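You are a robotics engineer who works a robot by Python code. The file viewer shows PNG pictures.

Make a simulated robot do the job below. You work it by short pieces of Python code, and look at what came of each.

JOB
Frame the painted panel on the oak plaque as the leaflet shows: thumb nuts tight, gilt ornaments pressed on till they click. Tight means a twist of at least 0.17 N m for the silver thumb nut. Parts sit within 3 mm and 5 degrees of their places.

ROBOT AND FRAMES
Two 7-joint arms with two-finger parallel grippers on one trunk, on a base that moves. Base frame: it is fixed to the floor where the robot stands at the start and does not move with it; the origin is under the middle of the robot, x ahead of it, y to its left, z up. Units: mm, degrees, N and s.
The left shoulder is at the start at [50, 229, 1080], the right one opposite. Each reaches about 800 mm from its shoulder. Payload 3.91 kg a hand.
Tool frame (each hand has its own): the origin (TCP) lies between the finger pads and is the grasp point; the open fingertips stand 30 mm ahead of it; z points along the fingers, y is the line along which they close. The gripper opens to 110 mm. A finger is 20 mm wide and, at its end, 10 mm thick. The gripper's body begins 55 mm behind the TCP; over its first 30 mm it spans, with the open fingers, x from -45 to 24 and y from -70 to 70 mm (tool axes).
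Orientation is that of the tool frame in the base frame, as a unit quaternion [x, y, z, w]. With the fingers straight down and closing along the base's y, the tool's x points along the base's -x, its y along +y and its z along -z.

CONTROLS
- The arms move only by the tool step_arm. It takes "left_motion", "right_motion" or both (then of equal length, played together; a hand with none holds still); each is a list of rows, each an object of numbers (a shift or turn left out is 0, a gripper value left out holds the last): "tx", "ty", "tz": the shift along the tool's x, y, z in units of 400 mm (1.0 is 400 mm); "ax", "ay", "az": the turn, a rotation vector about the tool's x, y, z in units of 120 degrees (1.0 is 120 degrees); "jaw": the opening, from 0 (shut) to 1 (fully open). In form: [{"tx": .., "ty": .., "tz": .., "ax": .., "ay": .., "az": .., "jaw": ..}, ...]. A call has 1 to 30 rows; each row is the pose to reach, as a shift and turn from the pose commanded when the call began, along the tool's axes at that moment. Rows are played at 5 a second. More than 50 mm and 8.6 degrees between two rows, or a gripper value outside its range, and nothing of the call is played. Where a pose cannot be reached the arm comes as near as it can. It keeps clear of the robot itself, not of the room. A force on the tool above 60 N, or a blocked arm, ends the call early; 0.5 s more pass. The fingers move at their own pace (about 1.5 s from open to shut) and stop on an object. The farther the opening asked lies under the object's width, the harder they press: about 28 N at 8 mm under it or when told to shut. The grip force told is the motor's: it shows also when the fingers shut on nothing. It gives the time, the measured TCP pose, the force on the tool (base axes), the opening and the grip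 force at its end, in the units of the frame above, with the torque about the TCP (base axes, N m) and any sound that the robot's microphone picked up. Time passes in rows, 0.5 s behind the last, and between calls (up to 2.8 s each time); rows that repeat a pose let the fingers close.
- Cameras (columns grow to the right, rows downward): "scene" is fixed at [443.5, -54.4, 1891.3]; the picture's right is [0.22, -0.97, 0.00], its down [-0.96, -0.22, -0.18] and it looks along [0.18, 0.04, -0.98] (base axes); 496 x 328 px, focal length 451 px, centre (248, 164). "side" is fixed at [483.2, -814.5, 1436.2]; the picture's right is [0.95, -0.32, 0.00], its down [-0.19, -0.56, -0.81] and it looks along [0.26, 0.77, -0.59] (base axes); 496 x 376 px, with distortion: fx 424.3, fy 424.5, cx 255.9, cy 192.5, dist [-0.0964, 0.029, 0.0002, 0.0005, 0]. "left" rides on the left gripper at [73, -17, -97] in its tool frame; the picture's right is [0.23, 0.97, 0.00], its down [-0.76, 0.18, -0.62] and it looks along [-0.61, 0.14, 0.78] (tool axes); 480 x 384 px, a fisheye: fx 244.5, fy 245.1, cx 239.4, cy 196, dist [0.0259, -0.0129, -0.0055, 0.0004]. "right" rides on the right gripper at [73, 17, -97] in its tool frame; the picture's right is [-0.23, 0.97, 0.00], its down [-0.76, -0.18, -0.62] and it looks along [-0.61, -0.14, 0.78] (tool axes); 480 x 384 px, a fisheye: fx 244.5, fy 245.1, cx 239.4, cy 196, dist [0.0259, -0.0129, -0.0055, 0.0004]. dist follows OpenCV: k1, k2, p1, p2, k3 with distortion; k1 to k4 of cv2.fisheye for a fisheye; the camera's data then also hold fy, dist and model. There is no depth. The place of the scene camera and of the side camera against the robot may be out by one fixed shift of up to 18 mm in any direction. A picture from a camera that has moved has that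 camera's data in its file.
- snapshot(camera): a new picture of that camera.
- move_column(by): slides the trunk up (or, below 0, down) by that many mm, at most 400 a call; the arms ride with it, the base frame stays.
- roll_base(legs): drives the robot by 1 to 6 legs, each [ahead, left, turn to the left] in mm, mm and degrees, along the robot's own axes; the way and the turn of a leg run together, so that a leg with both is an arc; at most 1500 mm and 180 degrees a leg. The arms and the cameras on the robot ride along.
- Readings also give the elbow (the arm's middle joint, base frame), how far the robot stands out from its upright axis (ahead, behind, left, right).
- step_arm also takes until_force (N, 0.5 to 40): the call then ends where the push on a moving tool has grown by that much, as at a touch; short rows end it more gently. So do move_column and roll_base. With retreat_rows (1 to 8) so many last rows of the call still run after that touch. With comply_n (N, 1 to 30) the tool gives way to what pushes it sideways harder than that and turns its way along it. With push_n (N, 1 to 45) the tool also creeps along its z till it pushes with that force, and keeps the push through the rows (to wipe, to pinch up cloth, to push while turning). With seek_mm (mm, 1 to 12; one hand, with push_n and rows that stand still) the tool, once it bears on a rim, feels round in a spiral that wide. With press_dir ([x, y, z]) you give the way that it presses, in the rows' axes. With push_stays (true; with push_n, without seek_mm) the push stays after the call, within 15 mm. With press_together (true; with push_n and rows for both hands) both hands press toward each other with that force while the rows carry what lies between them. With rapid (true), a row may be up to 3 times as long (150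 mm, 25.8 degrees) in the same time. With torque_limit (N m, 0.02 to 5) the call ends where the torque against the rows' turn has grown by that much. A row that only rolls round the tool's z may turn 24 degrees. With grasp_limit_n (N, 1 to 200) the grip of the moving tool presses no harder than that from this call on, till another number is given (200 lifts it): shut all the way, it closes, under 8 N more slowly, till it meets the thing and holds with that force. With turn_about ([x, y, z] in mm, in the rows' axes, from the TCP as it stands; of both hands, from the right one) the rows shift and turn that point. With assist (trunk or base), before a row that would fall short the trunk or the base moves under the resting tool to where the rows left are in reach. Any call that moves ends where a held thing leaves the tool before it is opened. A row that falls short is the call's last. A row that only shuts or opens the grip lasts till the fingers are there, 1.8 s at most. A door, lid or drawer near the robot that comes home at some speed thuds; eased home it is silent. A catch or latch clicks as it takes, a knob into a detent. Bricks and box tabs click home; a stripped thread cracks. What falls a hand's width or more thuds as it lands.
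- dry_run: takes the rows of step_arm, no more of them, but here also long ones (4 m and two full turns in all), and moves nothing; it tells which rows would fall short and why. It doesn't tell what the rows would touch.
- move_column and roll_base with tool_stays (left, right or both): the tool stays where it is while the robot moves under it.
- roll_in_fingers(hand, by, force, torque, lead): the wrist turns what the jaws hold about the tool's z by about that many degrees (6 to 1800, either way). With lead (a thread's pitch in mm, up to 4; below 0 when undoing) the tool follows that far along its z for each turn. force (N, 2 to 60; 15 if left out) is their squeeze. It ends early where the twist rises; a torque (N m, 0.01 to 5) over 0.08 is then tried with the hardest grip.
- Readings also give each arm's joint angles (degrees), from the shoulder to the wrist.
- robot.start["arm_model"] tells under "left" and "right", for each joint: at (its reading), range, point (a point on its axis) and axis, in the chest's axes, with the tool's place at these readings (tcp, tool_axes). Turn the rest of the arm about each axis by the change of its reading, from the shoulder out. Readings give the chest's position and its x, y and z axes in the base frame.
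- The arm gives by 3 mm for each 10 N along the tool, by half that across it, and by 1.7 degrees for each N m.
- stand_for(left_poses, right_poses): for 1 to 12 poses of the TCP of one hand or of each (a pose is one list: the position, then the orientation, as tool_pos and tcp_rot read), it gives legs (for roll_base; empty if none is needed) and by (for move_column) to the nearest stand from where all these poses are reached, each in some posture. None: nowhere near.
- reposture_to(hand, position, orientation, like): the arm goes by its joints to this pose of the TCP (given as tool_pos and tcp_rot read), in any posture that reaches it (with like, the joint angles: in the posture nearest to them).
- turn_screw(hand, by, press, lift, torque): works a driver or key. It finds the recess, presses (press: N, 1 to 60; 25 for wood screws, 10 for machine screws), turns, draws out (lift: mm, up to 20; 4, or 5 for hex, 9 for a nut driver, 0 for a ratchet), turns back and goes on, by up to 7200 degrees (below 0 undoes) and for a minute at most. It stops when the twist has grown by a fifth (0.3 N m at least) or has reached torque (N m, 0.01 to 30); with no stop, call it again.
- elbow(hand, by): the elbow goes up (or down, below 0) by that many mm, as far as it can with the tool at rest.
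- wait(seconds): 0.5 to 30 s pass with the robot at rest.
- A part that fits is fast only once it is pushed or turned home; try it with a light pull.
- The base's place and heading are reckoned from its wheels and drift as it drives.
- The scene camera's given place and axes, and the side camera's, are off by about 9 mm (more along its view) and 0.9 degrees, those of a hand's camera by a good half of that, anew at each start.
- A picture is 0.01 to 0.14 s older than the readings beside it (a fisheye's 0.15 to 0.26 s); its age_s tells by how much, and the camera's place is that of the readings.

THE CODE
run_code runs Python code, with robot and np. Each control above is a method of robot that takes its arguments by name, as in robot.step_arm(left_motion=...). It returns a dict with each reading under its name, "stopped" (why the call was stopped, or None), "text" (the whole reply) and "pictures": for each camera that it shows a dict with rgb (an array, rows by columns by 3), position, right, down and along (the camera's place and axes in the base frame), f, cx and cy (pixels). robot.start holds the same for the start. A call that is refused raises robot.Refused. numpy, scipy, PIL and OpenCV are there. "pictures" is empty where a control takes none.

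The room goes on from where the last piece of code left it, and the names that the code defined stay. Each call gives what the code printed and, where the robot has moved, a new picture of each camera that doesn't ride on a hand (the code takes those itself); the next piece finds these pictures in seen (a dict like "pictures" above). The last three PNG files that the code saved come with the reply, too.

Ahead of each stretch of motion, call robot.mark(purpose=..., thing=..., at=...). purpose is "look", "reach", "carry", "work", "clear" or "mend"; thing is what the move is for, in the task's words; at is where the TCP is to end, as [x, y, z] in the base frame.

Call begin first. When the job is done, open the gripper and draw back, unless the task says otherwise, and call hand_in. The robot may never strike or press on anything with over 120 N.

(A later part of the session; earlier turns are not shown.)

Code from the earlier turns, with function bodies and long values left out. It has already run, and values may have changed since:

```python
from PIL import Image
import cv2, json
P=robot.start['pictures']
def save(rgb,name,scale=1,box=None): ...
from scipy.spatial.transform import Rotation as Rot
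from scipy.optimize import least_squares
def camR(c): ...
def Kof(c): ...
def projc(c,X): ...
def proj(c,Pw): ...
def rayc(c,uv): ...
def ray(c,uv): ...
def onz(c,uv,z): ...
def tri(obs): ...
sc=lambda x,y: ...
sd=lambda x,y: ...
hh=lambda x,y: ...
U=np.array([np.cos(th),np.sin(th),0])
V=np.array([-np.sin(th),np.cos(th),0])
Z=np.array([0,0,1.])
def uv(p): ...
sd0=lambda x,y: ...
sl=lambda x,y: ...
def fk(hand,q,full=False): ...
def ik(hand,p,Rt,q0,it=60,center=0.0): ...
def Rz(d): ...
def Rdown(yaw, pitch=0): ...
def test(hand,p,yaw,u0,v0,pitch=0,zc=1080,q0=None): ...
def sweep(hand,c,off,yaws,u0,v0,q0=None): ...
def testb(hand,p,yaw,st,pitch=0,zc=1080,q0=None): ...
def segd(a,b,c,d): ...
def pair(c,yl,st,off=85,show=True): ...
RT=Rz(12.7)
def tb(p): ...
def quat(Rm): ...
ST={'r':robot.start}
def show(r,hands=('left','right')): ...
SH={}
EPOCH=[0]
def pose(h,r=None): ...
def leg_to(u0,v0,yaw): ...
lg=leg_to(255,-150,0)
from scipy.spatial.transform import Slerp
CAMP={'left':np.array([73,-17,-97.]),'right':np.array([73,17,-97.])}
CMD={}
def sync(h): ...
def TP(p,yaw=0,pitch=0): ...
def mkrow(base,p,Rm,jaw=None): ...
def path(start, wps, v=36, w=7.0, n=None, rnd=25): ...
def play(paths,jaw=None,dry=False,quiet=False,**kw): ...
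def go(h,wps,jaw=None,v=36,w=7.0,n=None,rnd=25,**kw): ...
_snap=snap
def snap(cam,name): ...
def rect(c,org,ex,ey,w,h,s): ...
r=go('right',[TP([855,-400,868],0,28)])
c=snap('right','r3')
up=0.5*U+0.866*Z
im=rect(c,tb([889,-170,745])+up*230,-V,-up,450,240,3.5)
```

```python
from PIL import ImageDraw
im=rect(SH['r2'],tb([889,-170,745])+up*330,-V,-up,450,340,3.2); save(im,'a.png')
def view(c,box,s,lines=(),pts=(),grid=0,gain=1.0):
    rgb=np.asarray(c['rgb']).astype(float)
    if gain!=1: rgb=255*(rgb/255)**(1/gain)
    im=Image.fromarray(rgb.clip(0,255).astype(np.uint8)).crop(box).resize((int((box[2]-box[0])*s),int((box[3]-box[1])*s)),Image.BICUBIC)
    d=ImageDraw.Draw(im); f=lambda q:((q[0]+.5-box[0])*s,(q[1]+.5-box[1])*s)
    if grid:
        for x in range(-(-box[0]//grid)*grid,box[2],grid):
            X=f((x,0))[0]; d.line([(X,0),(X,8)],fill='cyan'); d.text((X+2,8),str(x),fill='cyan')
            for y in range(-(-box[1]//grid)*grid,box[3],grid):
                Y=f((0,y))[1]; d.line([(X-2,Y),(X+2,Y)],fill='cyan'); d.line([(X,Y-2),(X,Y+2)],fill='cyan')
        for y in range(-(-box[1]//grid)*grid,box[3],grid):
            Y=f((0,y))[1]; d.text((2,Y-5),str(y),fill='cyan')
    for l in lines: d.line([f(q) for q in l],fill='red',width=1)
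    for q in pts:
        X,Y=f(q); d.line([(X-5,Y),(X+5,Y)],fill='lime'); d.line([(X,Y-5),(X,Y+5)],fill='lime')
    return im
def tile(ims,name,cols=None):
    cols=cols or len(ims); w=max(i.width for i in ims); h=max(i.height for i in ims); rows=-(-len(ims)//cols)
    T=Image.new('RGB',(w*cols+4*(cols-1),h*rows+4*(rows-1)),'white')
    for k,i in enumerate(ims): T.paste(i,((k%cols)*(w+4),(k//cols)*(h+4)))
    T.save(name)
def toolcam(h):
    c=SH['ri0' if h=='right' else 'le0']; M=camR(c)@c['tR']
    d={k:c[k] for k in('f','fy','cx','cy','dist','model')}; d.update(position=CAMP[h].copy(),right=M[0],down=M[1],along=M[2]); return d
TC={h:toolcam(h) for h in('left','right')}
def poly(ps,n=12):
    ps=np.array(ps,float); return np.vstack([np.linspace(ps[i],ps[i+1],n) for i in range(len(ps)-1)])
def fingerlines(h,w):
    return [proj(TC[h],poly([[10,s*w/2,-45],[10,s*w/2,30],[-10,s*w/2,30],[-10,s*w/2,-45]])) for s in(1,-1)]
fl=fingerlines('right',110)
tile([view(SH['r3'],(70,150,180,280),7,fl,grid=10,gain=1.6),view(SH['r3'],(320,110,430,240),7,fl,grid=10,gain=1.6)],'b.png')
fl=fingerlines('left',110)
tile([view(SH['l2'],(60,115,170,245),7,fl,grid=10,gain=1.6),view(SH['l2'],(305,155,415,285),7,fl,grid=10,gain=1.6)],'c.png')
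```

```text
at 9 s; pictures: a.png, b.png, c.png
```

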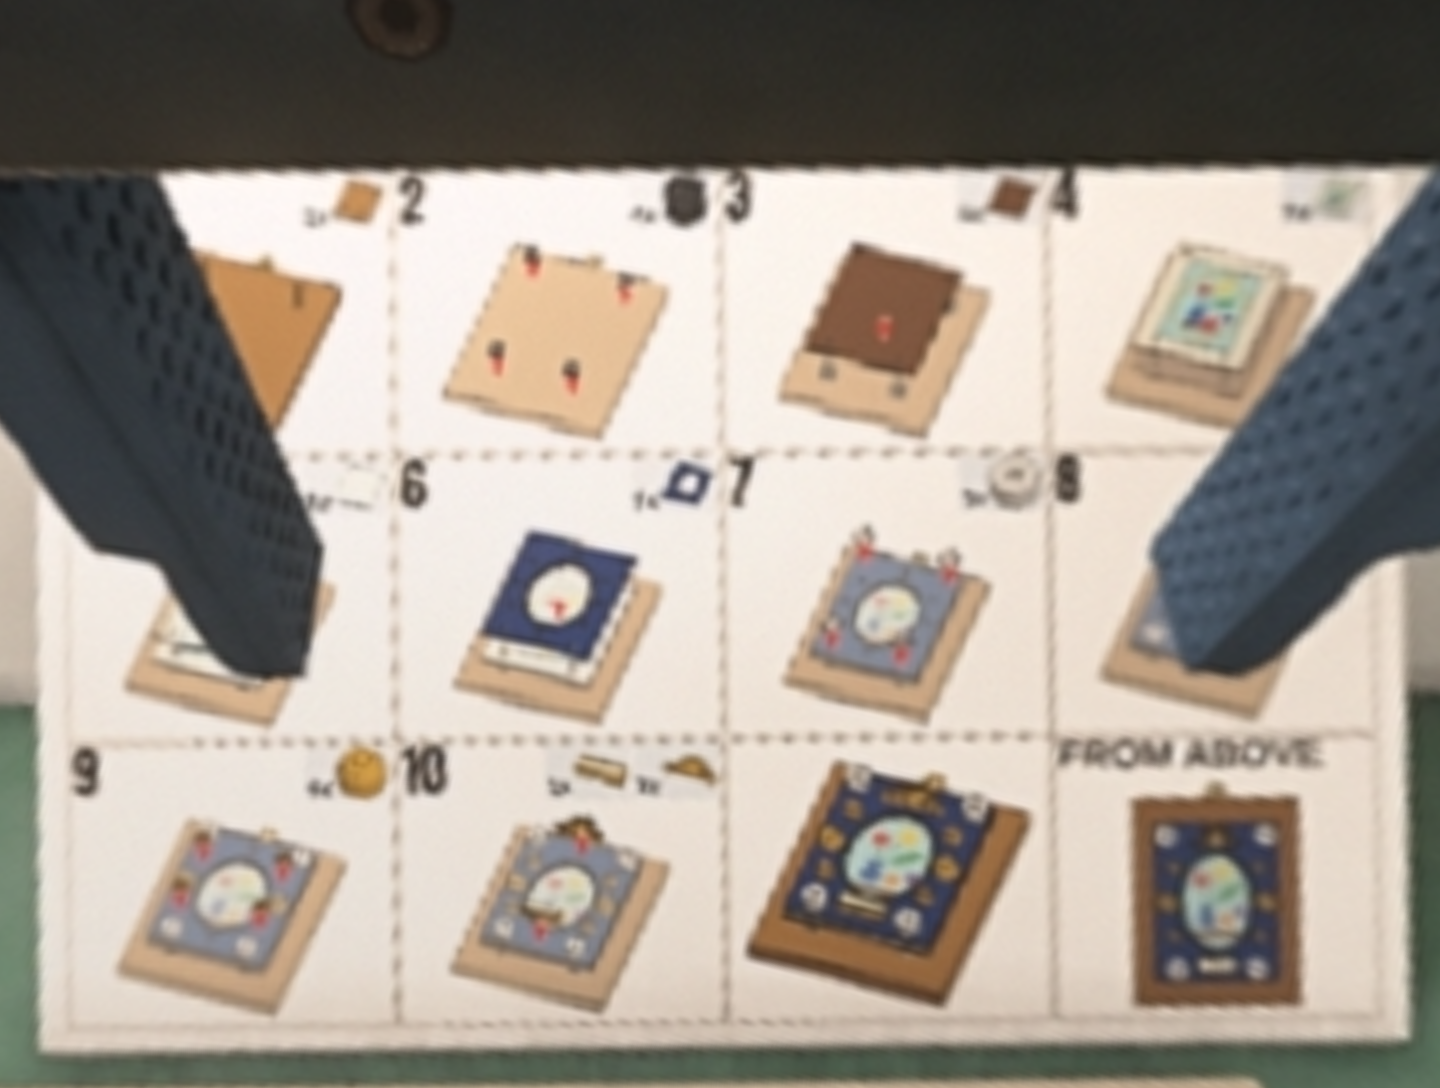

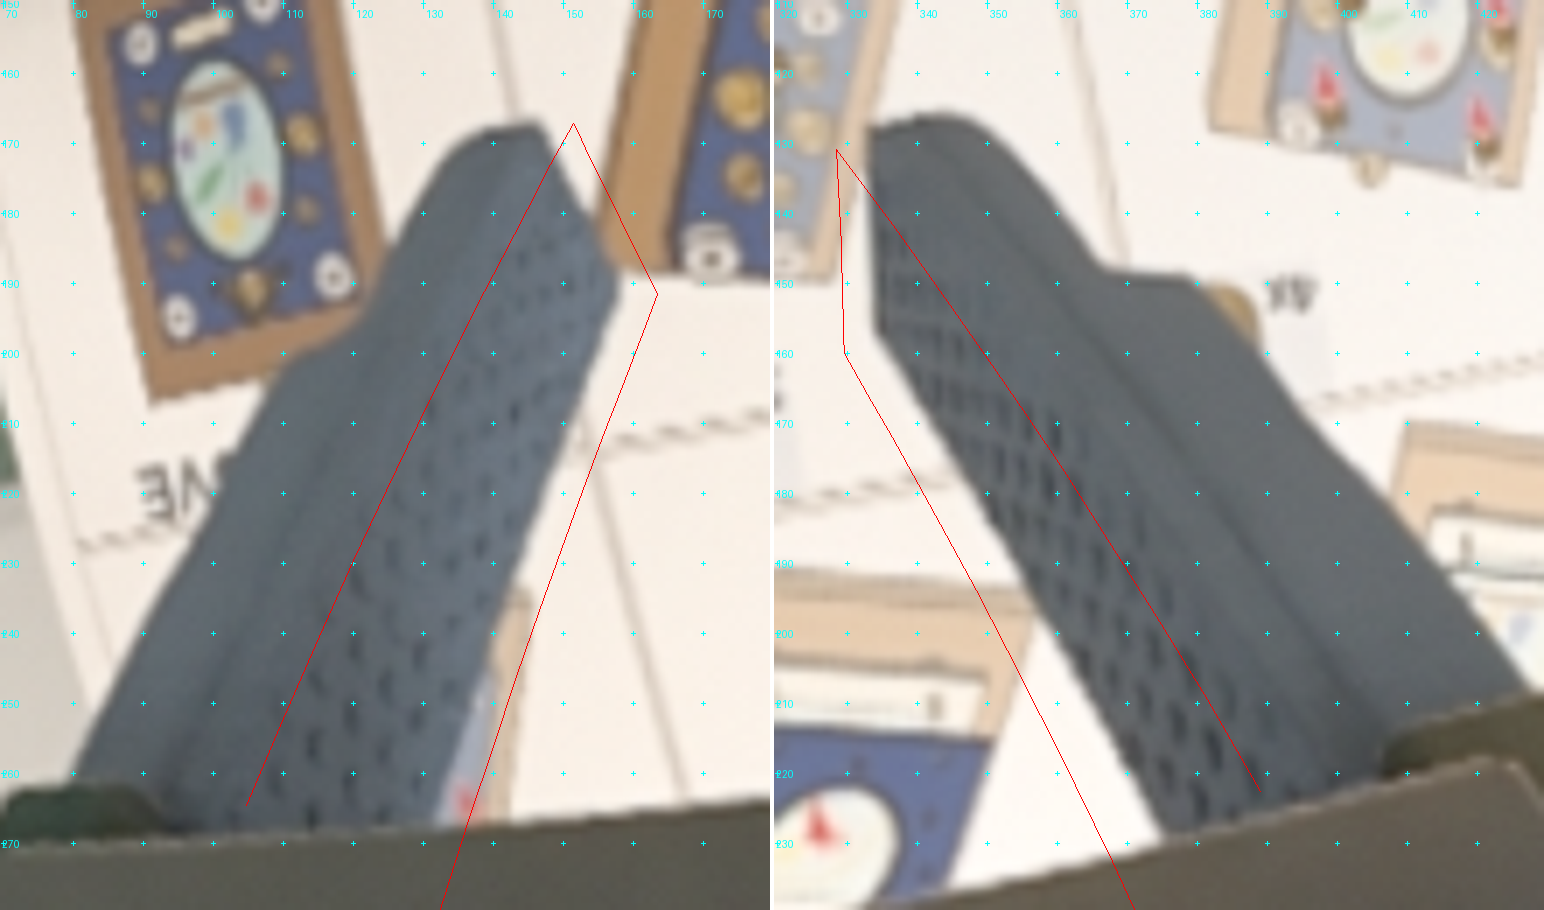

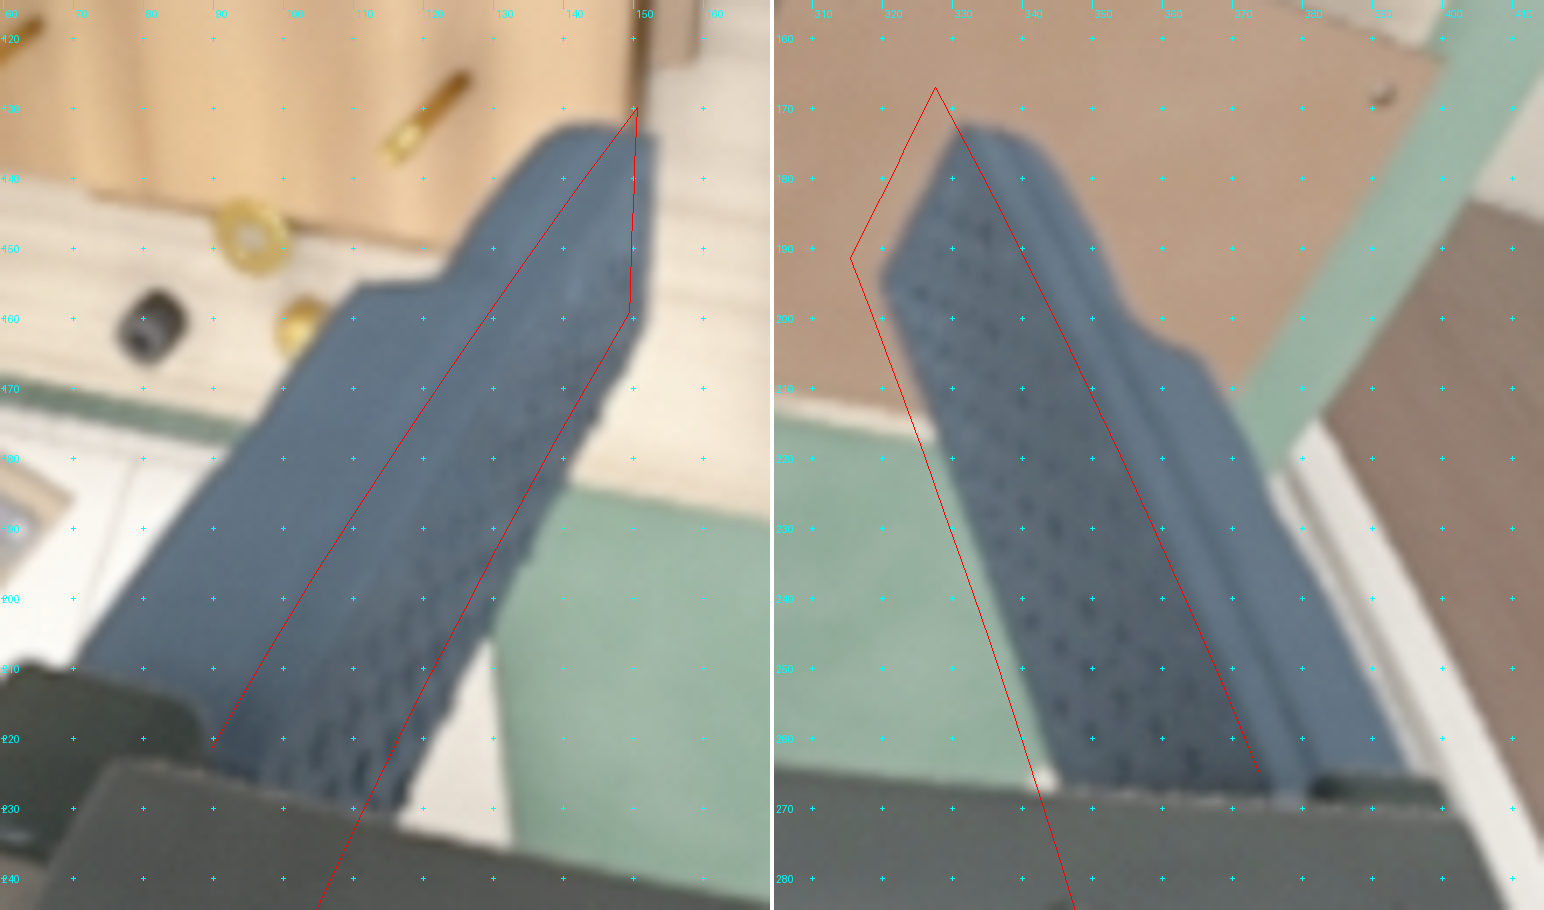

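```python
OBS=[]
def ob(name,**kw):
    for s,xy in kw.items():
        f={'sc0':sc,'si0':sd}.get(s,hh); OBS.append((name,s,f(*xy)))
def obp(name,s,u_,v_): OBS.append((name,s,np.array([u_,v_],float)))
ob('spA',r3=(824,131),r2=(727,122),sc0=(1148,367),si0=(955,515),l2=(145,473))
ob('spB',r3=(1157,99),r2=(931,87),sc0=(1020,369),si0=(864,437),l2=(243,489))
ob('spC',r3=(211,200),r2=(377,152),sc0=(1357,423),si0=(1064,690))
ob('spD',r1=(711,283),ri0=(872,652),sc0=(1198,731),si0=(623,701))
ob('nA',r3=(83,201),r2=(287,147),r1=(632,503),sc0=(1408,455),si0=(1078,751))
ob('nB',r1=(754,342),ri0=(896,698),l2=(89,203),sc0=(1193,640),si0=(715,663))
ob('nC',r1=(656,380),ri0=(815,726),l2=(30,206),le0=(127,626),sc0=(1290,640),si0=(783,741))
ob('nD',r1=(604,324),ri0=(786,678),le0=(97,570),sc0=(1294,731),si0=(688,787))
ob('pNR',l2=(1072,145),le0=(875,509),sc0=(374,812),si0=(192,252)); ob('pFR',l2=(1004,322),le0=(856,637),sc0=(381,659),si0=(315,215))
ob('pNL',l2=(1305,251),le0=(1131,501),sc0=(113,833),si0=(109,160)); ob('pFL',l2=(1219,429),sc0=(126,641),si0=(252,121))
ob('fNR',l2=(568,351),le0=(550,709),r1=(1260,273),sc0=(708,553),si0=(529,326)); ob('fFR',l2=(544,545),r2=(1320,91),sc0=(709,373),si0=(679,274))
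ob('fNL',l2=(871,439),le0=(778,720),sc0=(457,536),si0=(440,211)); ob('fFL',l2=(816,580),sc0=(462,391),si0=(553,177))
ob('bNR',l2=(947,456),le0=(840,720),sc0=(386,537),si0=(414,187)); ob('bFR',l2=(886,591),sc0=(392,393),si0=(522,153))
ob('bNL',l2=(1176,505),sc0=(132,555),si0=(317,103)); ob('bFL',sc0=(145,376),si0=(450,68))
ob('sNRb',r1=(908,203),l2=(212,71),ri0=(1020,590),si0=(507,583)); ob('sNLb',r1=(1102,148),l2=(379,66),si0=(431,484))
ob('sFRb',r1=(942,390),l2=(197,357),si0=(758,495)); ob('sFLb',r1=(1120,340),l2=(379,379),si0=(650,388))
ob('sNRt',r1=(933,260),l2=(165,78),si0=(504,533)); ob('sNLt',r1=(1140,201),l2=(337,68),si0=(428,439))
ob('sFRt',l2=(158,385),r1=(957,441),si0=(760,448)); ob('sFLt',r1=(1141,388),l2=(349,409),si0=(651,340))
ob('qNR',r1=(771,167),ri0=(925,565),le0=(163,511),sc0=(1124,821),si0=(477,677)); ob('qNL',r1=(1197,55),ri0=(1217,452),sc0=(805,821),si0=(328,467))
ob('qFR',r1=(897,436),l2=(159,416),sc0=(1111,437),si0=(855,513)); ob('qFL',r1=(1165,361),sc0=(803,437),si0=(675,340))
ob('oNR',r1=(335,292),ri0=(581,622),sc0=(1464,884),si0=(628,1052)); ob('oFR',r3=(250,381),r2=(366,275),r1=(667,537),sc0=(1423,328),si0=(1220,717))
ob('oNL',le0=(1162,434),l2=(1328,203),sc0=(88,893),si0=(63,182))
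ob('lBR',r3=(180,446),r2=(299,329),r1=(623,561)); ob('lBL',r3=(1324,194),r2=(1098,140))
ob('pcNL',sc0=(88,857),si0=(86,155),le0=(1158,481),l2=(1329,240)); ob('pcNR',sc0=(400,854),si0=(164,274),le0=(853,465),l2=(1063,84))
ob('pcFR',sc0=(408,618),si0=(356,215),le0=(829,668),l2=(960,360)); ob('pcFL',sc0=(105,620),si0=(262,109),l2=(1224,456))
FOBS={'right':[([10,-55,30],(146.7,166.7)),([-10,-55,30],(158.3,190.7)),([10,55,30],(332.7,127.3)),([-10,55,30],(333.6,157.0))],
      'left':[([10,-55,30],(153.6,133.8)),([-10,-55,30],(152.2,161.3)),([10,55,30],(330.8,171.8)),([-10,55,30],(319.5,194.8))]}
FLINE={'right':[(-55,(132.3,267.0)),(55,(375.3,229.5))],'left':[(-55,(116.5,232.0)),(55,(345.5,267.3))]}
rv=lambda a:cv2.Rodrigues(np.asarray(a,float))[0]
MC={'left':None,'right':None}
def mountR(h):
    sg=1 if h=='right' else -1
    al=np.array([-0.6070,-0.1415*sg,0.7820]); al/=np.linalg.norm(al); ri=np.cross([0,0,1],al); ri/=np.linalg.norm(ri)
    ri=ri if ri[1]>0 else -ri
    return np.array([ri,np.cross(al,ri),al])
for h in MC: MC[h]=mountR(h); print(h,np.round(MC[h],4).tolist(),np.round(camR(TC[h]),4).tolist())
def toolest(c):
    h=c['cam']; R2=camR(c).T@MC[h]; p2=np.array(c['position'])-R2@CAMP[h]
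    Rm=Rot.from_matrix([c['tR'],R2]).mean().as_matrix()
    return (p2+c['tp'])/2,Rm
CAL={k:np.zeros(6) for k in('left','right','scene','side')}; DR={}; SP={}; PT={}
def mkcam(c,cal=None,dr=None,sp=None):
    h=c['cam']; cal=CAL[h] if cal is None else cal
    if h in MC:
        if 'est' not in c: c['est']=toolest(c)
        p,Rm=c['est']
        if sp is not None: p=p+sp[:3]; Rm=rv(np.radians(sp[3:]))@Rm
        if dr is not None:
            Rd=rv([0,0,np.radians(dr[2])]); c0=np.array([600,-100,0.]); p=Rd@(p-c0)+c0+np.array([dr[0],dr[1],0]); Rm=Rd@Rm
        pos=p+Rm@(CAMP[h]+cal[:3]); M=rv(np.radians(cal[3:]))@MC[h]@Rm.T
    else:
        pos=np.array(c['position'])+cal[:3]; M=rv(np.radians(cal[3:]))@camR(c)
    d={k:c[k] for k in('f','fy','cx','cy','dist','model','rgb') if k in c}; d.update(position=pos,right=M[0],down=M[1],along=M[2]); return d
def tcam(h,cal=None):
    cal=CAL[h] if cal is None else cal; M=rv(np.radians(cal[3:]))@MC[h]
    d=dict(TC[h]); d.update(position=CAMP[h]+cal[:3],right=M[0],down=M[1],along=M[2]); return d
def C(name):
    c=SH[name]; return mkcam(c,None,DR.get(c['epoch']) if c['epoch']!=EPOCH[0] else None,SP.get(name))
EXTRA=[]
def ba(verbose=True):
    ref=EPOCH[0]
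    shots=sorted({s for _,s,_ in OBS}); hs=[s for s in shots if SH[s]['cam'] in MC]
    eps=sorted({SH[s]['epoch'] for s in hs}-{ref}); names=sorted({n for n,_,_ in OBS})
    for n in names:
        if n not in PT: PT[n]=tri([(C(s),q) for m,s,q in OBS if m==n])[0]
    cams=list(CAL); ix={}; x0=[]
    def add(k,v): ix[k]=slice(len(x0),len(x0)+len(v)); x0.extend(v)
    for k in cams: add(k,CAL[k])
    for e in eps: add(('e',e),DR.get(e,np.zeros(3)))
    for s in hs: add(('s',s),SP.get(s,np.zeros(6)))
    p0=len(x0)
    for n in names: add(('p',n),PT[n])
    by={s:([names.index(n) for n,t,_ in OBS if t==s],np.array([q for _,t,q in OBS if t==s])) for s in shots}
    def res(x,det=False):
        Pn=x[p0:].reshape(-1,3); out=[]; dd={}
        for s in shots:
            c=SH[s]; h=c['cam']
            cc=mkcam(c,x[ix[h]],x[ix[('e',c['epoch'])]] if (h in MC and c['epoch']!=ref) else None,x[ix[('s',s)]] if h in MC else None)
            e=proj(cc,Pn[by[s][0]])-by[s][1]; dd[s]=e; out.append(e.ravel()/0.5)
        for h in MC:
            t=tcam(h,x[ix[h]]); e=proj(t,[a for a,_ in FOBS[h]])-np.array([b for _,b in FOBS[h]]); out.append(e.ravel()/0.5); dd['F'+h]=e
            for y,q in FLINE[h]:
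                d=ray(t,q); n=np.cross(d,[0,0,1]); n/=np.linalg.norm(n); out.append([n@(np.array([-10,y,0])-t['position'])/0.4])
        for f in EXTRA: out.append(f(lambda n:x[ix[('p',n)]]))
        ro=np.concatenate(out); ro=np.sign(ro)*np.sqrt(2*4*(np.sqrt(1+ro**2/4)-1)); out=[ro]
        for k in cams: out.append(x[ix[k]]/(np.array([4,4,4,.5,.5,.5]) if k in MC else np.array([12,12,12,.9,.9,.9])))
        for e in eps: out.append(x[ix[('e',e)]]/np.array([15,15,1.5]))
        for s in hs: out.append(x[ix[('s',s)]]/np.array([.6,.6,.6,.12,.12,.12]))
        return dd if det else np.concatenate(out)
    sol=least_squares(res,np.array(x0,float),method='lm'); x=sol.x
    for k in cams: CAL[k]=x[ix[k]].copy()
    for e in eps: DR[e]=x[ix[('e',e)]].copy()
    for s in hs: SP[s]=x[ix[('s',s)]].copy()
    for n in names: PT[n]=x[ix[('p',n)]].copy()
    dd=res(x,True); sg=np.sqrt(np.diag(np.linalg.inv(sol.jac.T@sol.jac)))
    if verbose:
        for k in cams: print(k,CAL[k],'+-',sg[ix[k]])
        print('drift',DR)
        for s in shots:
            print(s,'rms',round(np.sqrt((dd[s]**2).mean()),2),SP.get(s,''),[(names[i],np.round(e,1).tolist()) for i,e in zip(by[s][0],dd[s]) if np.abs(e).max()>1.2])
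        print(dd['Fleft'].ravel(),dd['Fright'].ravel())
    return {n:sg[ix[('p',n)]] for n in names}
import time;t0=time.time();sg=ba();print(time.time()-t0)
for n in PT: print(n,uv(PT[n]),sg[n])
```

```text
left [[0.227, 0.9739, -0.0], [-0.7616, 0.1775, -0.6233], [-0.607, 0.1415, 0.782]] [[0.2289, 0.9735, 0.0011], [-0.7609, 0.1796, -0.6236], [-0.6072, 0.1418, 0.7818]]
right [[-0.227, 0.9739, -0.0], [-0.7616, -0.1775, -0.6233], [-0.607, -0.1415, 0.782]] [[-0.2254, 0.9743, 0.0019], [-0.7633, -0.1754, -0.6218], [-0.6054, -0.1416, 0.7832]]
left [ 1.14 -2.4   2.23  0.18  0.04  0.32] +- [0.42 0.44 0.46 0.17 0.15 0.11]
right [-3.31 -2.03  6.81  0.5  -0.53 -0.2 ] +- [0.35 0.45 0.42 0.14 0.16 0.11]
scene [ 5.62  7.88 -3.67 -0.64 -0.72  0.34] +- [6.72 6.03 2.83 0.35 0.27 0.12]
side [11.82  3.44  9.18  0.21  0.69  0.63] +- [3.27 2.89 3.99 0.22 0.17 0.17]
drift {0: array([-1.14,  1.98,  0.24])}
l2 rms 0.19 [ 0.3   0.03  0.44  0.   -0.01  0.06] []
le0 rms 0.25 [ 0.2  -0.06  0.14 -0.01 -0.03 -0.05] []
r1 rms 0.32 [-0.13  0.62 -0.39  0.01 -0.04  0.15] []
r2 rms 0.22 [-0.09  0.28  0.03  0.04  0.03  0.04] []
r3 rms 0.2 [-0.25 -0.33 -0.25 -0.02 -0.02 -0.04] []
ri0 rms 0.2 [-0.07 -0.55  0.02 -0.11 -0.   -0.09] []
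sc0 rms 0.25  []
si0 rms 0.27  []
[ 0.13 -0.86  0.16  0.87  0.68 -0.99 -0.62  0.18] [-0.47 -0.83  0.98  0.72  0.07 -0.37 -0.12  0.57]
4.4989354610443115
bFL [833.26 289.11 773.83] [2.   3.13 3.56]
bFR [821.4  128.86 775.23] [1.69 1.97 2.64]
bNL [712.38 287.44 774.7 ] [1.48 2.83 3.  ]
bNR [726.3  127.21 774.77] [1.3  1.53 2.05]
fFL [823.5   84.03 775.91] [1.62 1.69 2.46]
fFR [837.39 -75.47 775.8 ] [1.19 1.1  1.45]
fNL [727.5   82.95 775.33] [1.26 1.35 1.99]
fNR [717.37 -77.3  776.48] [1.   0.91 1.38]
lBL [ 892.4  -184.2   752.21] [1.85 2.93 2.7 ]
lBR [ 898.8  -605.56  751.79] [2.56 2.11 2.25]
nA [ 791.26 -533.1   765.37] [1.04 1.09 1.27]
nB [ 665.14 -387.01  765.58] [1.07 0.95 1.42]
nC [ 665.68 -449.08  765.44] [1.12 1.   1.43]
nD [ 607.55 -449.36  766.31] [1.17 1.05 1.47]
oFR [ 881.53 -549.43  753.98] [1.43 1.13 1.4 ]
oNL [499.99 303.44 757.2 ] [1.46 2.33 2.63]
oNR [ 512.14 -553.27  755.69] [1.21 1.34 1.56]
pFL [656.51 286.63 774.66] [1.39 2.72 2.94]
pFR [646.64 126.55 775.07] [1.13 1.44 1.98]
pNL [536.59 283.66 776.18] [1.35 2.18 2.4 ]
pNR [551.05 125.17 775.09] [1.07 1.36 1.95]
pcFL [670.25 300.71 775.47] [1.42 2.82 2.96]
pcFR [672.9  111.75 775.84] [1.16 1.41 1.99]
pcNL [521.76 297.7  776.61] [1.39 2.26 2.47]
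pcNR [524.98 110.08 773.9 ] [1.07 1.3  1.94]
qFL [ 795.41 -136.38  773.72] [1.38 1.35 1.72]
qFR [ 797.43 -334.42  773.57] [1.24 0.98 1.47]
qNL [ 547.   -141.03  776.08] [1.05 1.39 1.81]
qNR [ 549.68 -336.63  773.74] [1.07 1.   1.51]
sFLb [ 750.92 -175.84  777.08] [1.14 0.96 1.4 ]
sFLt [ 750.78 -176.4   814.19] [1.09 0.9  1.27]
sFRb [ 753.46 -295.53  776.35] [1.18 0.97 1.39]
sFRt [ 752.91 -296.31  814.31] [1.14 0.93 1.26]
sNLb [ 591.62 -189.65  776.01] [0.86 1.   1.31]
sNLt [ 591.33 -190.76  814.35] [0.8  0.96 1.15]
sNRb [ 592.95 -285.75  776.54] [0.93 0.99 1.35]
sNRt [ 592.8  -286.01  814.7 ] [0.9  0.99 1.22]
spA [ 847.88 -362.37  768.53] [1.16 0.69 1.57]
spB [ 845.64 -278.23  768.94] [0.95 0.88 1.21]
spC [ 811.03 -499.08  769.07] [1.1  0.98 1.4 ]
spD [ 606.48 -387.92  770.23] [1.18 1.   1.55]
at 9 s; pictures: none, as the robot has not moved
```

```python
def PU(n): return uv(PT[n])
a=PU('spA')
r=go('right',[TP([a[0],a[1],818],85,0)],jaw=34,w=8)
c=snap('right','r4')
def circ(p,rad,n=40):
    t=np.linspace(0,2*np.pi,n); return np.array(p)+rad*np.stack([np.cos(t),np.sin(t),0*t],1)
def fing(h,w): return [proj(tcam(h),poly([[10,s*w/2,-45],[10,s*w/2,30],[-10,s*w/2,30],[-10,s*w/2,-45]])) for s in(1,-1)]
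cc=C('r4')
view(cc,(0,0,480,300),3,[proj(cc,circ(PT['spA'],8.5))]+fing('right',34),proj(cc,[PT[n] for n in PT]),gain=1.3).save('a.png')
```

```text
t 12.3 stopped: None base [287.2, -81.0, 13.1] chest [283.7, -83.1, 1080.1]
  right uvz [ 848.84 -362.18  817.  ] yaw 85.2 zax [-0.002, -0.001, -1.0] F [ 0.25 -1.18 -0.4 ] M [0.   0.02 0.  ] w 33.6 g 0.0 q [83, 30, -92, 62, 87, -83, -52]
  | right joints allow a turn about the tool's z of: [220.0, -120.0]
  meas-cmd right [ 0.97  0.19 -1.  ] [-0.09  0.08  0.17]
   r4 camTCP-reading [ 0.42  1.74 -0.22]
at 12 s; pictures: scene, side, a.png
```

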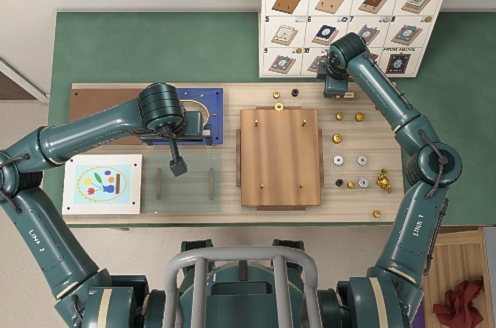

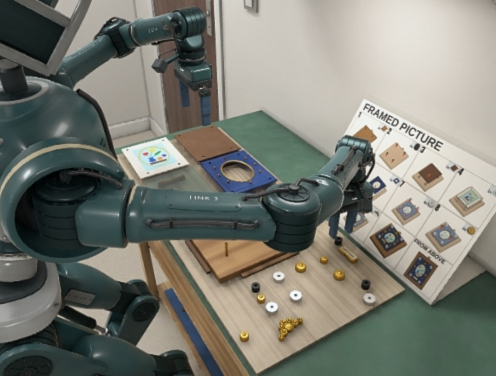

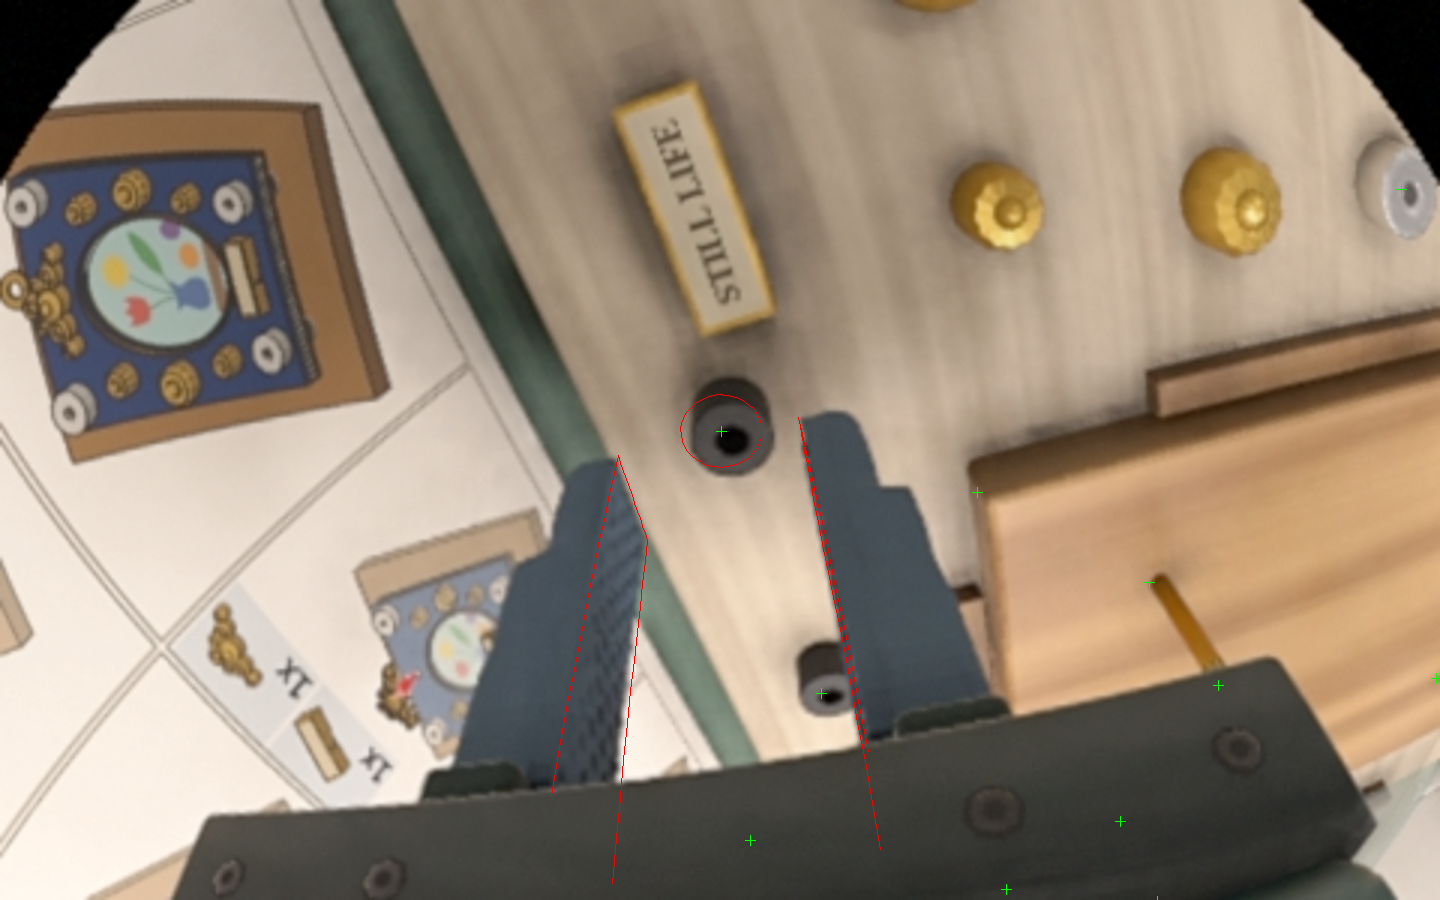

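```python
from scipy.ndimage import map_coordinates, gaussian_filter
def gray(c): return np.asarray(c['rgb'],float)@np.array([.3,.59,.11])
def blob(s,q,rad,dark=True,ch=None):
    g=gray(SH[s]) if ch is None else np.asarray(SH[s]['rgb'],float)@np.array(ch); q=np.array(q,float)
    for _ in range(6):
        xs,ys=np.meshgrid(np.linspace(-rad,rad,41),np.linspace(-rad,rad,41)); rr=np.hypot(xs,ys)
        I=map_coordinates(g,[ys+q[1],xs+q[0]],order=3); I=I if dark else -I
        bg=np.percentile(I[(rr>rad*.85)&(rr<=rad)],35); lo=I[rr<rad].min()
        wt=np.clip((bg-I)/(bg-lo+1e-6)-.3,0,.35)*(rr<=rad)
        q=q+np.array([(wt*xs).sum(),(wt*ys).sum()])/wt.sum()
    return q
def obb(name,s,xy,rad,**k):
    q=blob(s,hh(*xy),rad,**k); OBS[:]=[o for o in OBS if o[:2]!=(name,s)]; OBS.append((name,s,q)); print(name,s,q*3+1.5,xy)
obb('spA','r4',(732,439),8); obb('spB','r4',(830,695),5); obb('nB','r4',(1409,193),6)
obb('spA','r3',(824,131),8);obb('spB','r3',(1157,99),6.5);obb('spC','r3',(211,200),6.5);obb('nA','r3',(83,201),6)
ob('sFRb',r4=(1160,583))
FOBS['right']+=[([10,16.8,30],hh(801,417)),([10,-16.8,30],hh(616,459))]
sg=ba()
for n in PT: print(n,uv(PT[n]),sg[n])
cc=C('r4')
tile([view(cc,(190,100,300,200),7,[proj(cc,circ(PT['spA'],8.5)),proj(cc,circ(PT['spA']-14*Z,8.5)),proj(cc,circ(PT['spA'],3.5))]+fing('right',33.6),proj(cc,[PT[n] for n in PT]),gain=1.5,grid=10),view(cc,(310,130,420,230),7,[],proj(cc,[PT[n] for n in PT]),grid=10)],'a.png')
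```

```text
spA r4 [732.52 440.76] (732, 439)
spB r4 [831.34 697.01] (830, 695)
nB r4 [1410.2   194.44] (1409, 193)
spA r3 [824.5  134.31] (824, 131)
spB r3 [1158.31  100.62] (1157, 99)
spC r3 [211.6  200.43] (211, 200)
nA r3 [ 83.24 200.3 ] (83, 201)
left [ 1.2  -2.12  2.13  0.16  0.16  0.3 ] +- [0.41 0.41 0.46 0.16 0.14 0.11]
right [-3.25 -2.09  6.82  0.46 -0.54 -0.27] +- [0.33 0.41 0.37 0.13 0.15 0.1 ]
scene [ 6.78  6.56 -5.97 -0.61 -0.65  0.29] +- [6.63 5.98 2.56 0.35 0.27 0.12]
side [10.54  6.33  7.95  0.21  0.61  0.66] +- [3.22 2.32 3.78 0.2  0.17 0.16]
drift {0: array([-0.42,  2.05,  0.26])}
l2 rms 0.21 [ 0.25 -0.18  0.5  -0.02 -0.01  0.06] []
le0 rms 0.25 [ 0.25 -0.1   0.12  0.   -0.04 -0.06] []
r1 rms 0.35 [-0.2   0.56 -0.26  0.   -0.04  0.15] []
r2 rms 0.28 [-0.15  0.4  -0.07  0.05  0.04  0.05] []
r3 rms 0.25 [-0.84  0.01 -0.11 -0.04  0.01 -0.01] []
r4 rms 0.26 [ 0.7  -0.27 -0.21  0.01 -0.02 -0.07] []
ri0 rms 0.21 [-0.05 -0.46  0.03 -0.1  -0.01 -0.07] []
sc0 rms 0.26  []
si0 rms 0.28  []
[ 0.16 -0.77  0.24  0.93  0.68 -1.03 -0.58  0.16] [-0.44 -0.52  1.03  1.01  0.05 -0.25 -0.12  0.67 -1.21  0.45  1.08 -0.96]
bFL [832.81 287.64 774.53] [1.97 3.04 3.48]
bFR [820.73 127.6  776.13] [1.66 1.87 2.58]
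bNL [712.34 286.1  775.11] [1.47 2.76 2.94]
bNR [725.98 126.16 775.47] [1.29 1.45 1.98]
fFL [822.74  82.88 776.89] [1.58 1.59 2.39]
fFR [836.42 -76.18 777.05] [1.09 1.   1.33]
fNL [727.1   82.   776.09] [1.24 1.26 1.93]
fNR [716.78 -77.85 777.54] [0.95 0.82 1.25]
lBL [ 891.35 -184.17  752.91] [1.72 2.9  2.62]
lBR [ 897.78 -604.28  752.14] [2.44 1.98 2.17]
nA [ 790.43 -531.85  765.96] [0.86 0.91 1.14]
nB [ 663.99 -386.51  767.38] [0.76 0.66 0.85]
nC [ 664.74 -448.37  766.93] [0.96 0.83 1.19]
nD [ 606.91 -448.6   767.65] [1.06 0.86 1.26]
oFR [ 880.39 -548.19  754.61] [1.21 0.96 1.28]
oNL [500.47 302.35 757.56] [1.41 2.26 2.55]
oNR [ 511.9  -552.    756.91] [1.13 1.08 1.35]
pFL [656.6  285.37 775.05] [1.37 2.66 2.89]
pFR [646.53 125.6  775.74] [1.12 1.37 1.92]
pNL [536.96 282.55 776.56] [1.31 2.11 2.33]
pNR [551.18 124.34 775.75] [1.05 1.3  1.88]
pcFL [670.34 299.42 775.82] [1.41 2.75 2.9 ]
pcFR [672.7  110.81 776.53] [1.14 1.34 1.92]
pcNL [522.18 296.59 776.96] [1.35 2.19 2.39]
pcNR [525.16 109.33 774.56] [1.05 1.26 1.86]
qFL [ 794.49 -136.82  774.88] [1.31 1.28 1.61]
qFR [ 796.17 -334.27  774.99] [1.06 0.87 1.3 ]
qNL [ 546.96 -141.4   777.16] [1.03 1.34 1.71]
qNR [ 549.37 -336.4   775.01] [1.01 0.88 1.32]
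sFLb [ 750.06 -176.2   778.29] [1.05 0.87 1.26]
sFLt [ 749.96 -176.75  815.23] [1.   0.82 1.14]
sFRb [ 751.88 -296.01  777.68] [0.66 0.71 0.83]
sFRt [ 751.84 -296.31  815.5 ] [1.01 0.84 1.1 ]
sNLb [ 591.23 -189.9   777.15] [0.81 0.92 1.16]
sNLt [ 590.94 -191.    815.33] [0.76 0.88 1.01]
sNRb [ 592.38 -285.75  777.89] [0.86 0.88 1.15]
sNRt [ 592.21 -286.04  815.86] [0.83 0.89 1.05]
spA [ 846.41 -361.93  771.08] [0.58 0.54 1.03]
spB [ 844.   -278.51  770.84] [0.58 0.75 0.92]
spC [ 810.27 -497.98  769.78] [0.91 0.83 1.27]
spD [ 605.93 -387.44  771.48] [1.09 0.85 1.37]
at 12 s; pictures: a.png
```

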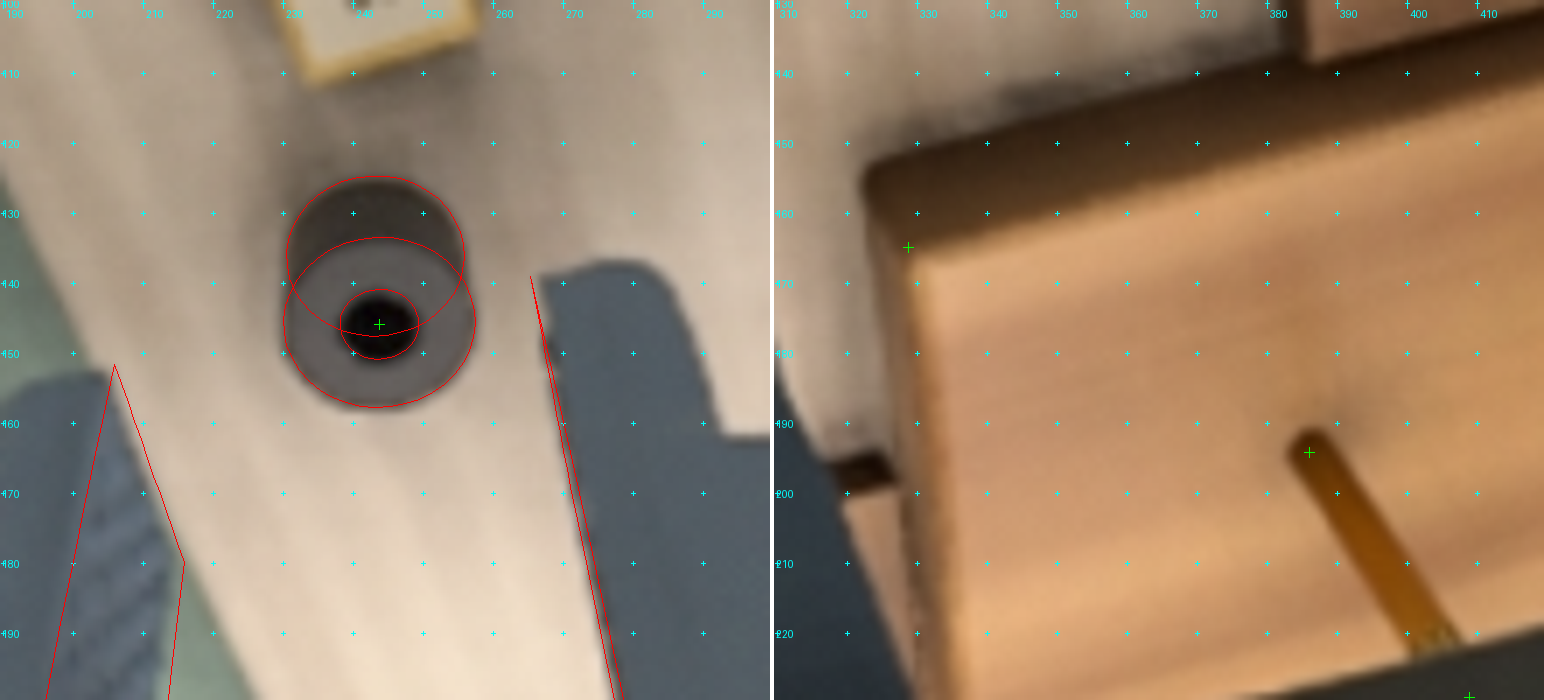

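```python
def actual(name):
    c=SH[name]; p,Rm=c.get('est') or toolest(c); sp=SP.get(name,np.zeros(6))
    return p+sp[:3],rv(np.radians(sp[3:]))@Rm
def cmdoff(name): return SH[name]['cp']-actual(name)[0]
print(uv(cmdoff('r4')),uv(cmdoff('r3')))
def grab(h,p,Rm,jaw=0,v=14,**kw):
    pl=path(CMD[h],[(p,Rm)],v=v); w0=ST['r'][h+'_gripper_width']
    rows=pl+[pl[-1]]*2
    args={h+'_motion':[mkrow(CMD[h],a,b,None if i<len(pl)+1 else jaw) for i,(a,b) in enumerate(rows)]}
    r=robot.step_arm(**args,**kw); show(r,(h,)); CMD[h]=pl[-1]
    if r['stopped']: sync(h)
    print('  meas-cmd',uv(pose(h)[0]-CMD[h][0])); return r
p=PT['spA']+cmdoff('r4'); p[2]=789.5+cmdoff('r4')[2]
r=grab('right',p,CMD['right'][1])
c=snap('right','r5'); cc=C('r5')
view(cc,(150,90,350,260),6,fing('right',17),proj(cc,[PT[n] for n in PT]),gain=1.5,grid=10).save('a.png')
```

```text
[-1.74 -0.69  1.3 ] [-0.35 -1.27  0.25]
t 14.2 stopped: None base [287.2, -80.9, 13.1] chest [284.7, -82.9, 1083.0]
  right uvz [ 845.74 -362.3   791.6 ] yaw 85.0 zax [-0.002, -0.001, -1.0] F [ 0.42 -0.4  -0.2 ] M [ 0.05 -0.02  0.  ] w 16.9 g 28.1 q [81, 29, -93, 61, 87, -80, -52]
  | right joints allow a turn about the tool's z of: [220.0, -120.0]
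  meas-cmd [1.07 0.32 0.8 ]
   r5 camTCP-reading [-0.05  1.01 -0.02]
at 14 s; pictures: scene, side, a.png
```

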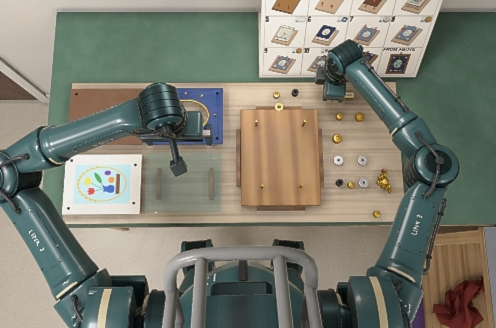

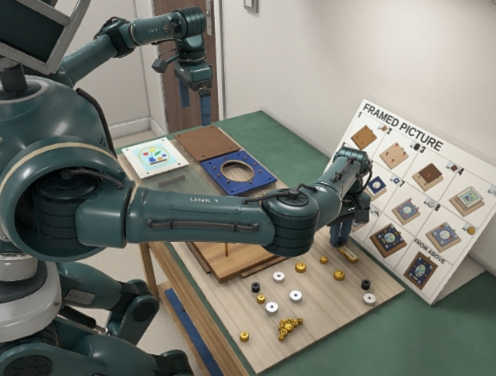

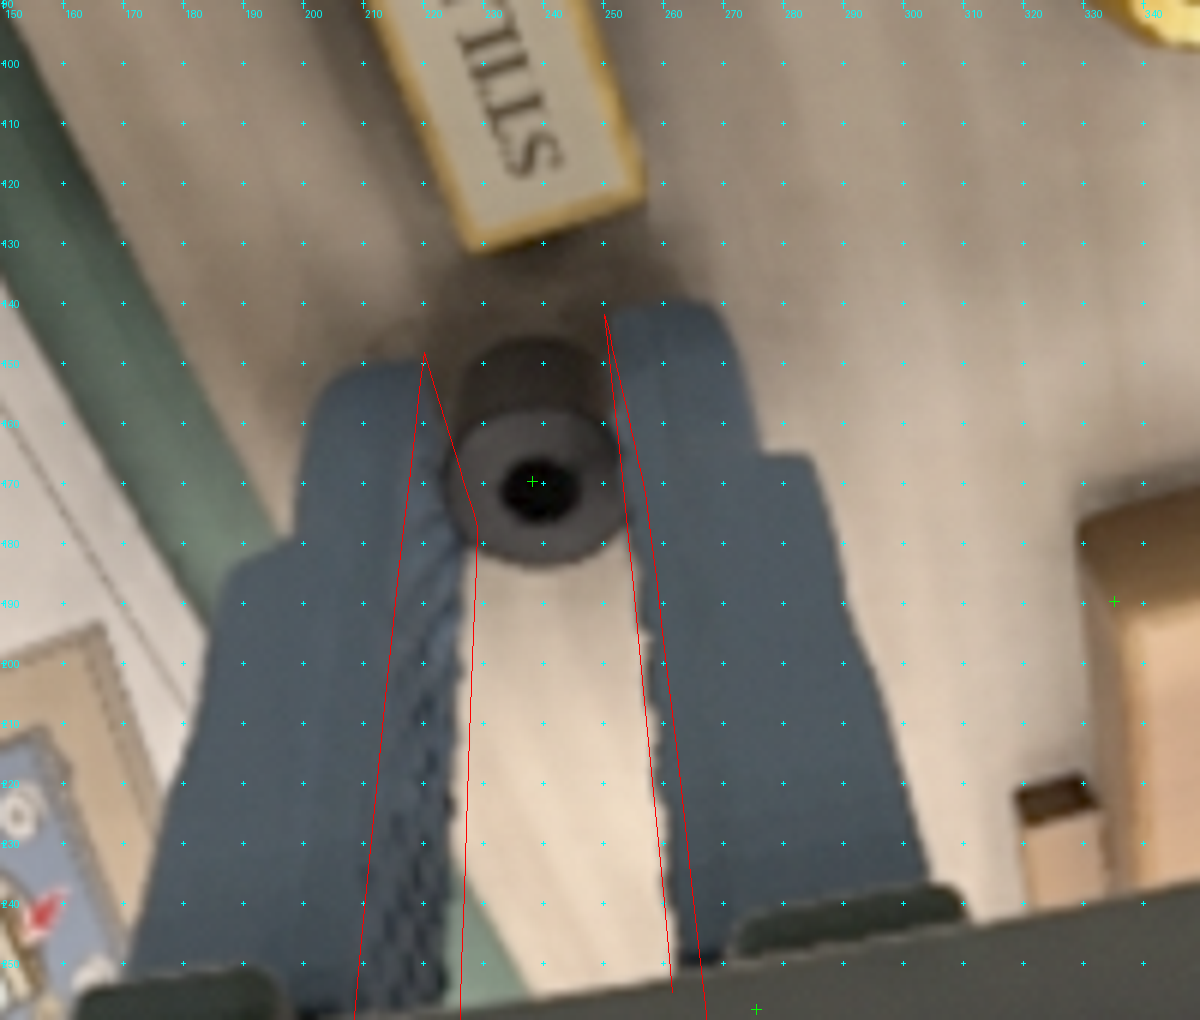

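```python
def inhand(s,q,z):
    return onz(tcam(SH[s]['cam']),q,z)
q=blob('r5',(239.5,171.2),9); print(q,inhand('r5',q,19.5),inhand('r5',q,18.5))
s=PU('sFRt'); a=uv(CMD['right'][0])
robot.mark(purpose='carry',thing='black spacer onto the far right stud',at=tb([s[0],s[1],811]).tolist())
r=go('right',[TP([a[0]-3,a[1]+2,835],85),TP([800,-330,871],85),TP([s[0]-1.5,s[1]-0.7,871],85)],v=30)
c=snap('right','r6'); cc=C('r6')
view(cc,(0,0,480,300),3,[],proj(cc,[PT[n] for n in PT]),gain=1.2).save('a.png')
view(cc,(190,90,300,200),9,[],proj(cc,[PT[n] for n in PT]),gain=1.2,grid=10).save('b.png')
```

```text
[239.93 171.11] [-0.51  0.15 19.5 ] [ 0.13  0.28 18.5 ]
t 16.3 stopped: None base [287.2, -81.0, 13.1] chest [284.7, -83.0, 1083.5]
  right uvz [ 751.33 -298.17  870.3 ] yaw 85.0 zax [-0.002, -0.001, -1.0] F [ 0.04  0.2  -0.8 ] M [-0.03 -0.   -0.01] w 16.9 g 28.0 q [88, 36, -91, 93, 88, -88, -28]
  | right joints allow a turn about the tool's z of: [200.0, -140.0]
  meas-cmd right [ 0.99 -1.16 -0.7 ] [-0.09  0.08  0.  ]
   r6 camTCP-reading [ 1.27  0.92 -0.42]
at 16 s; pictures: scene, side, a.png, b.png
```

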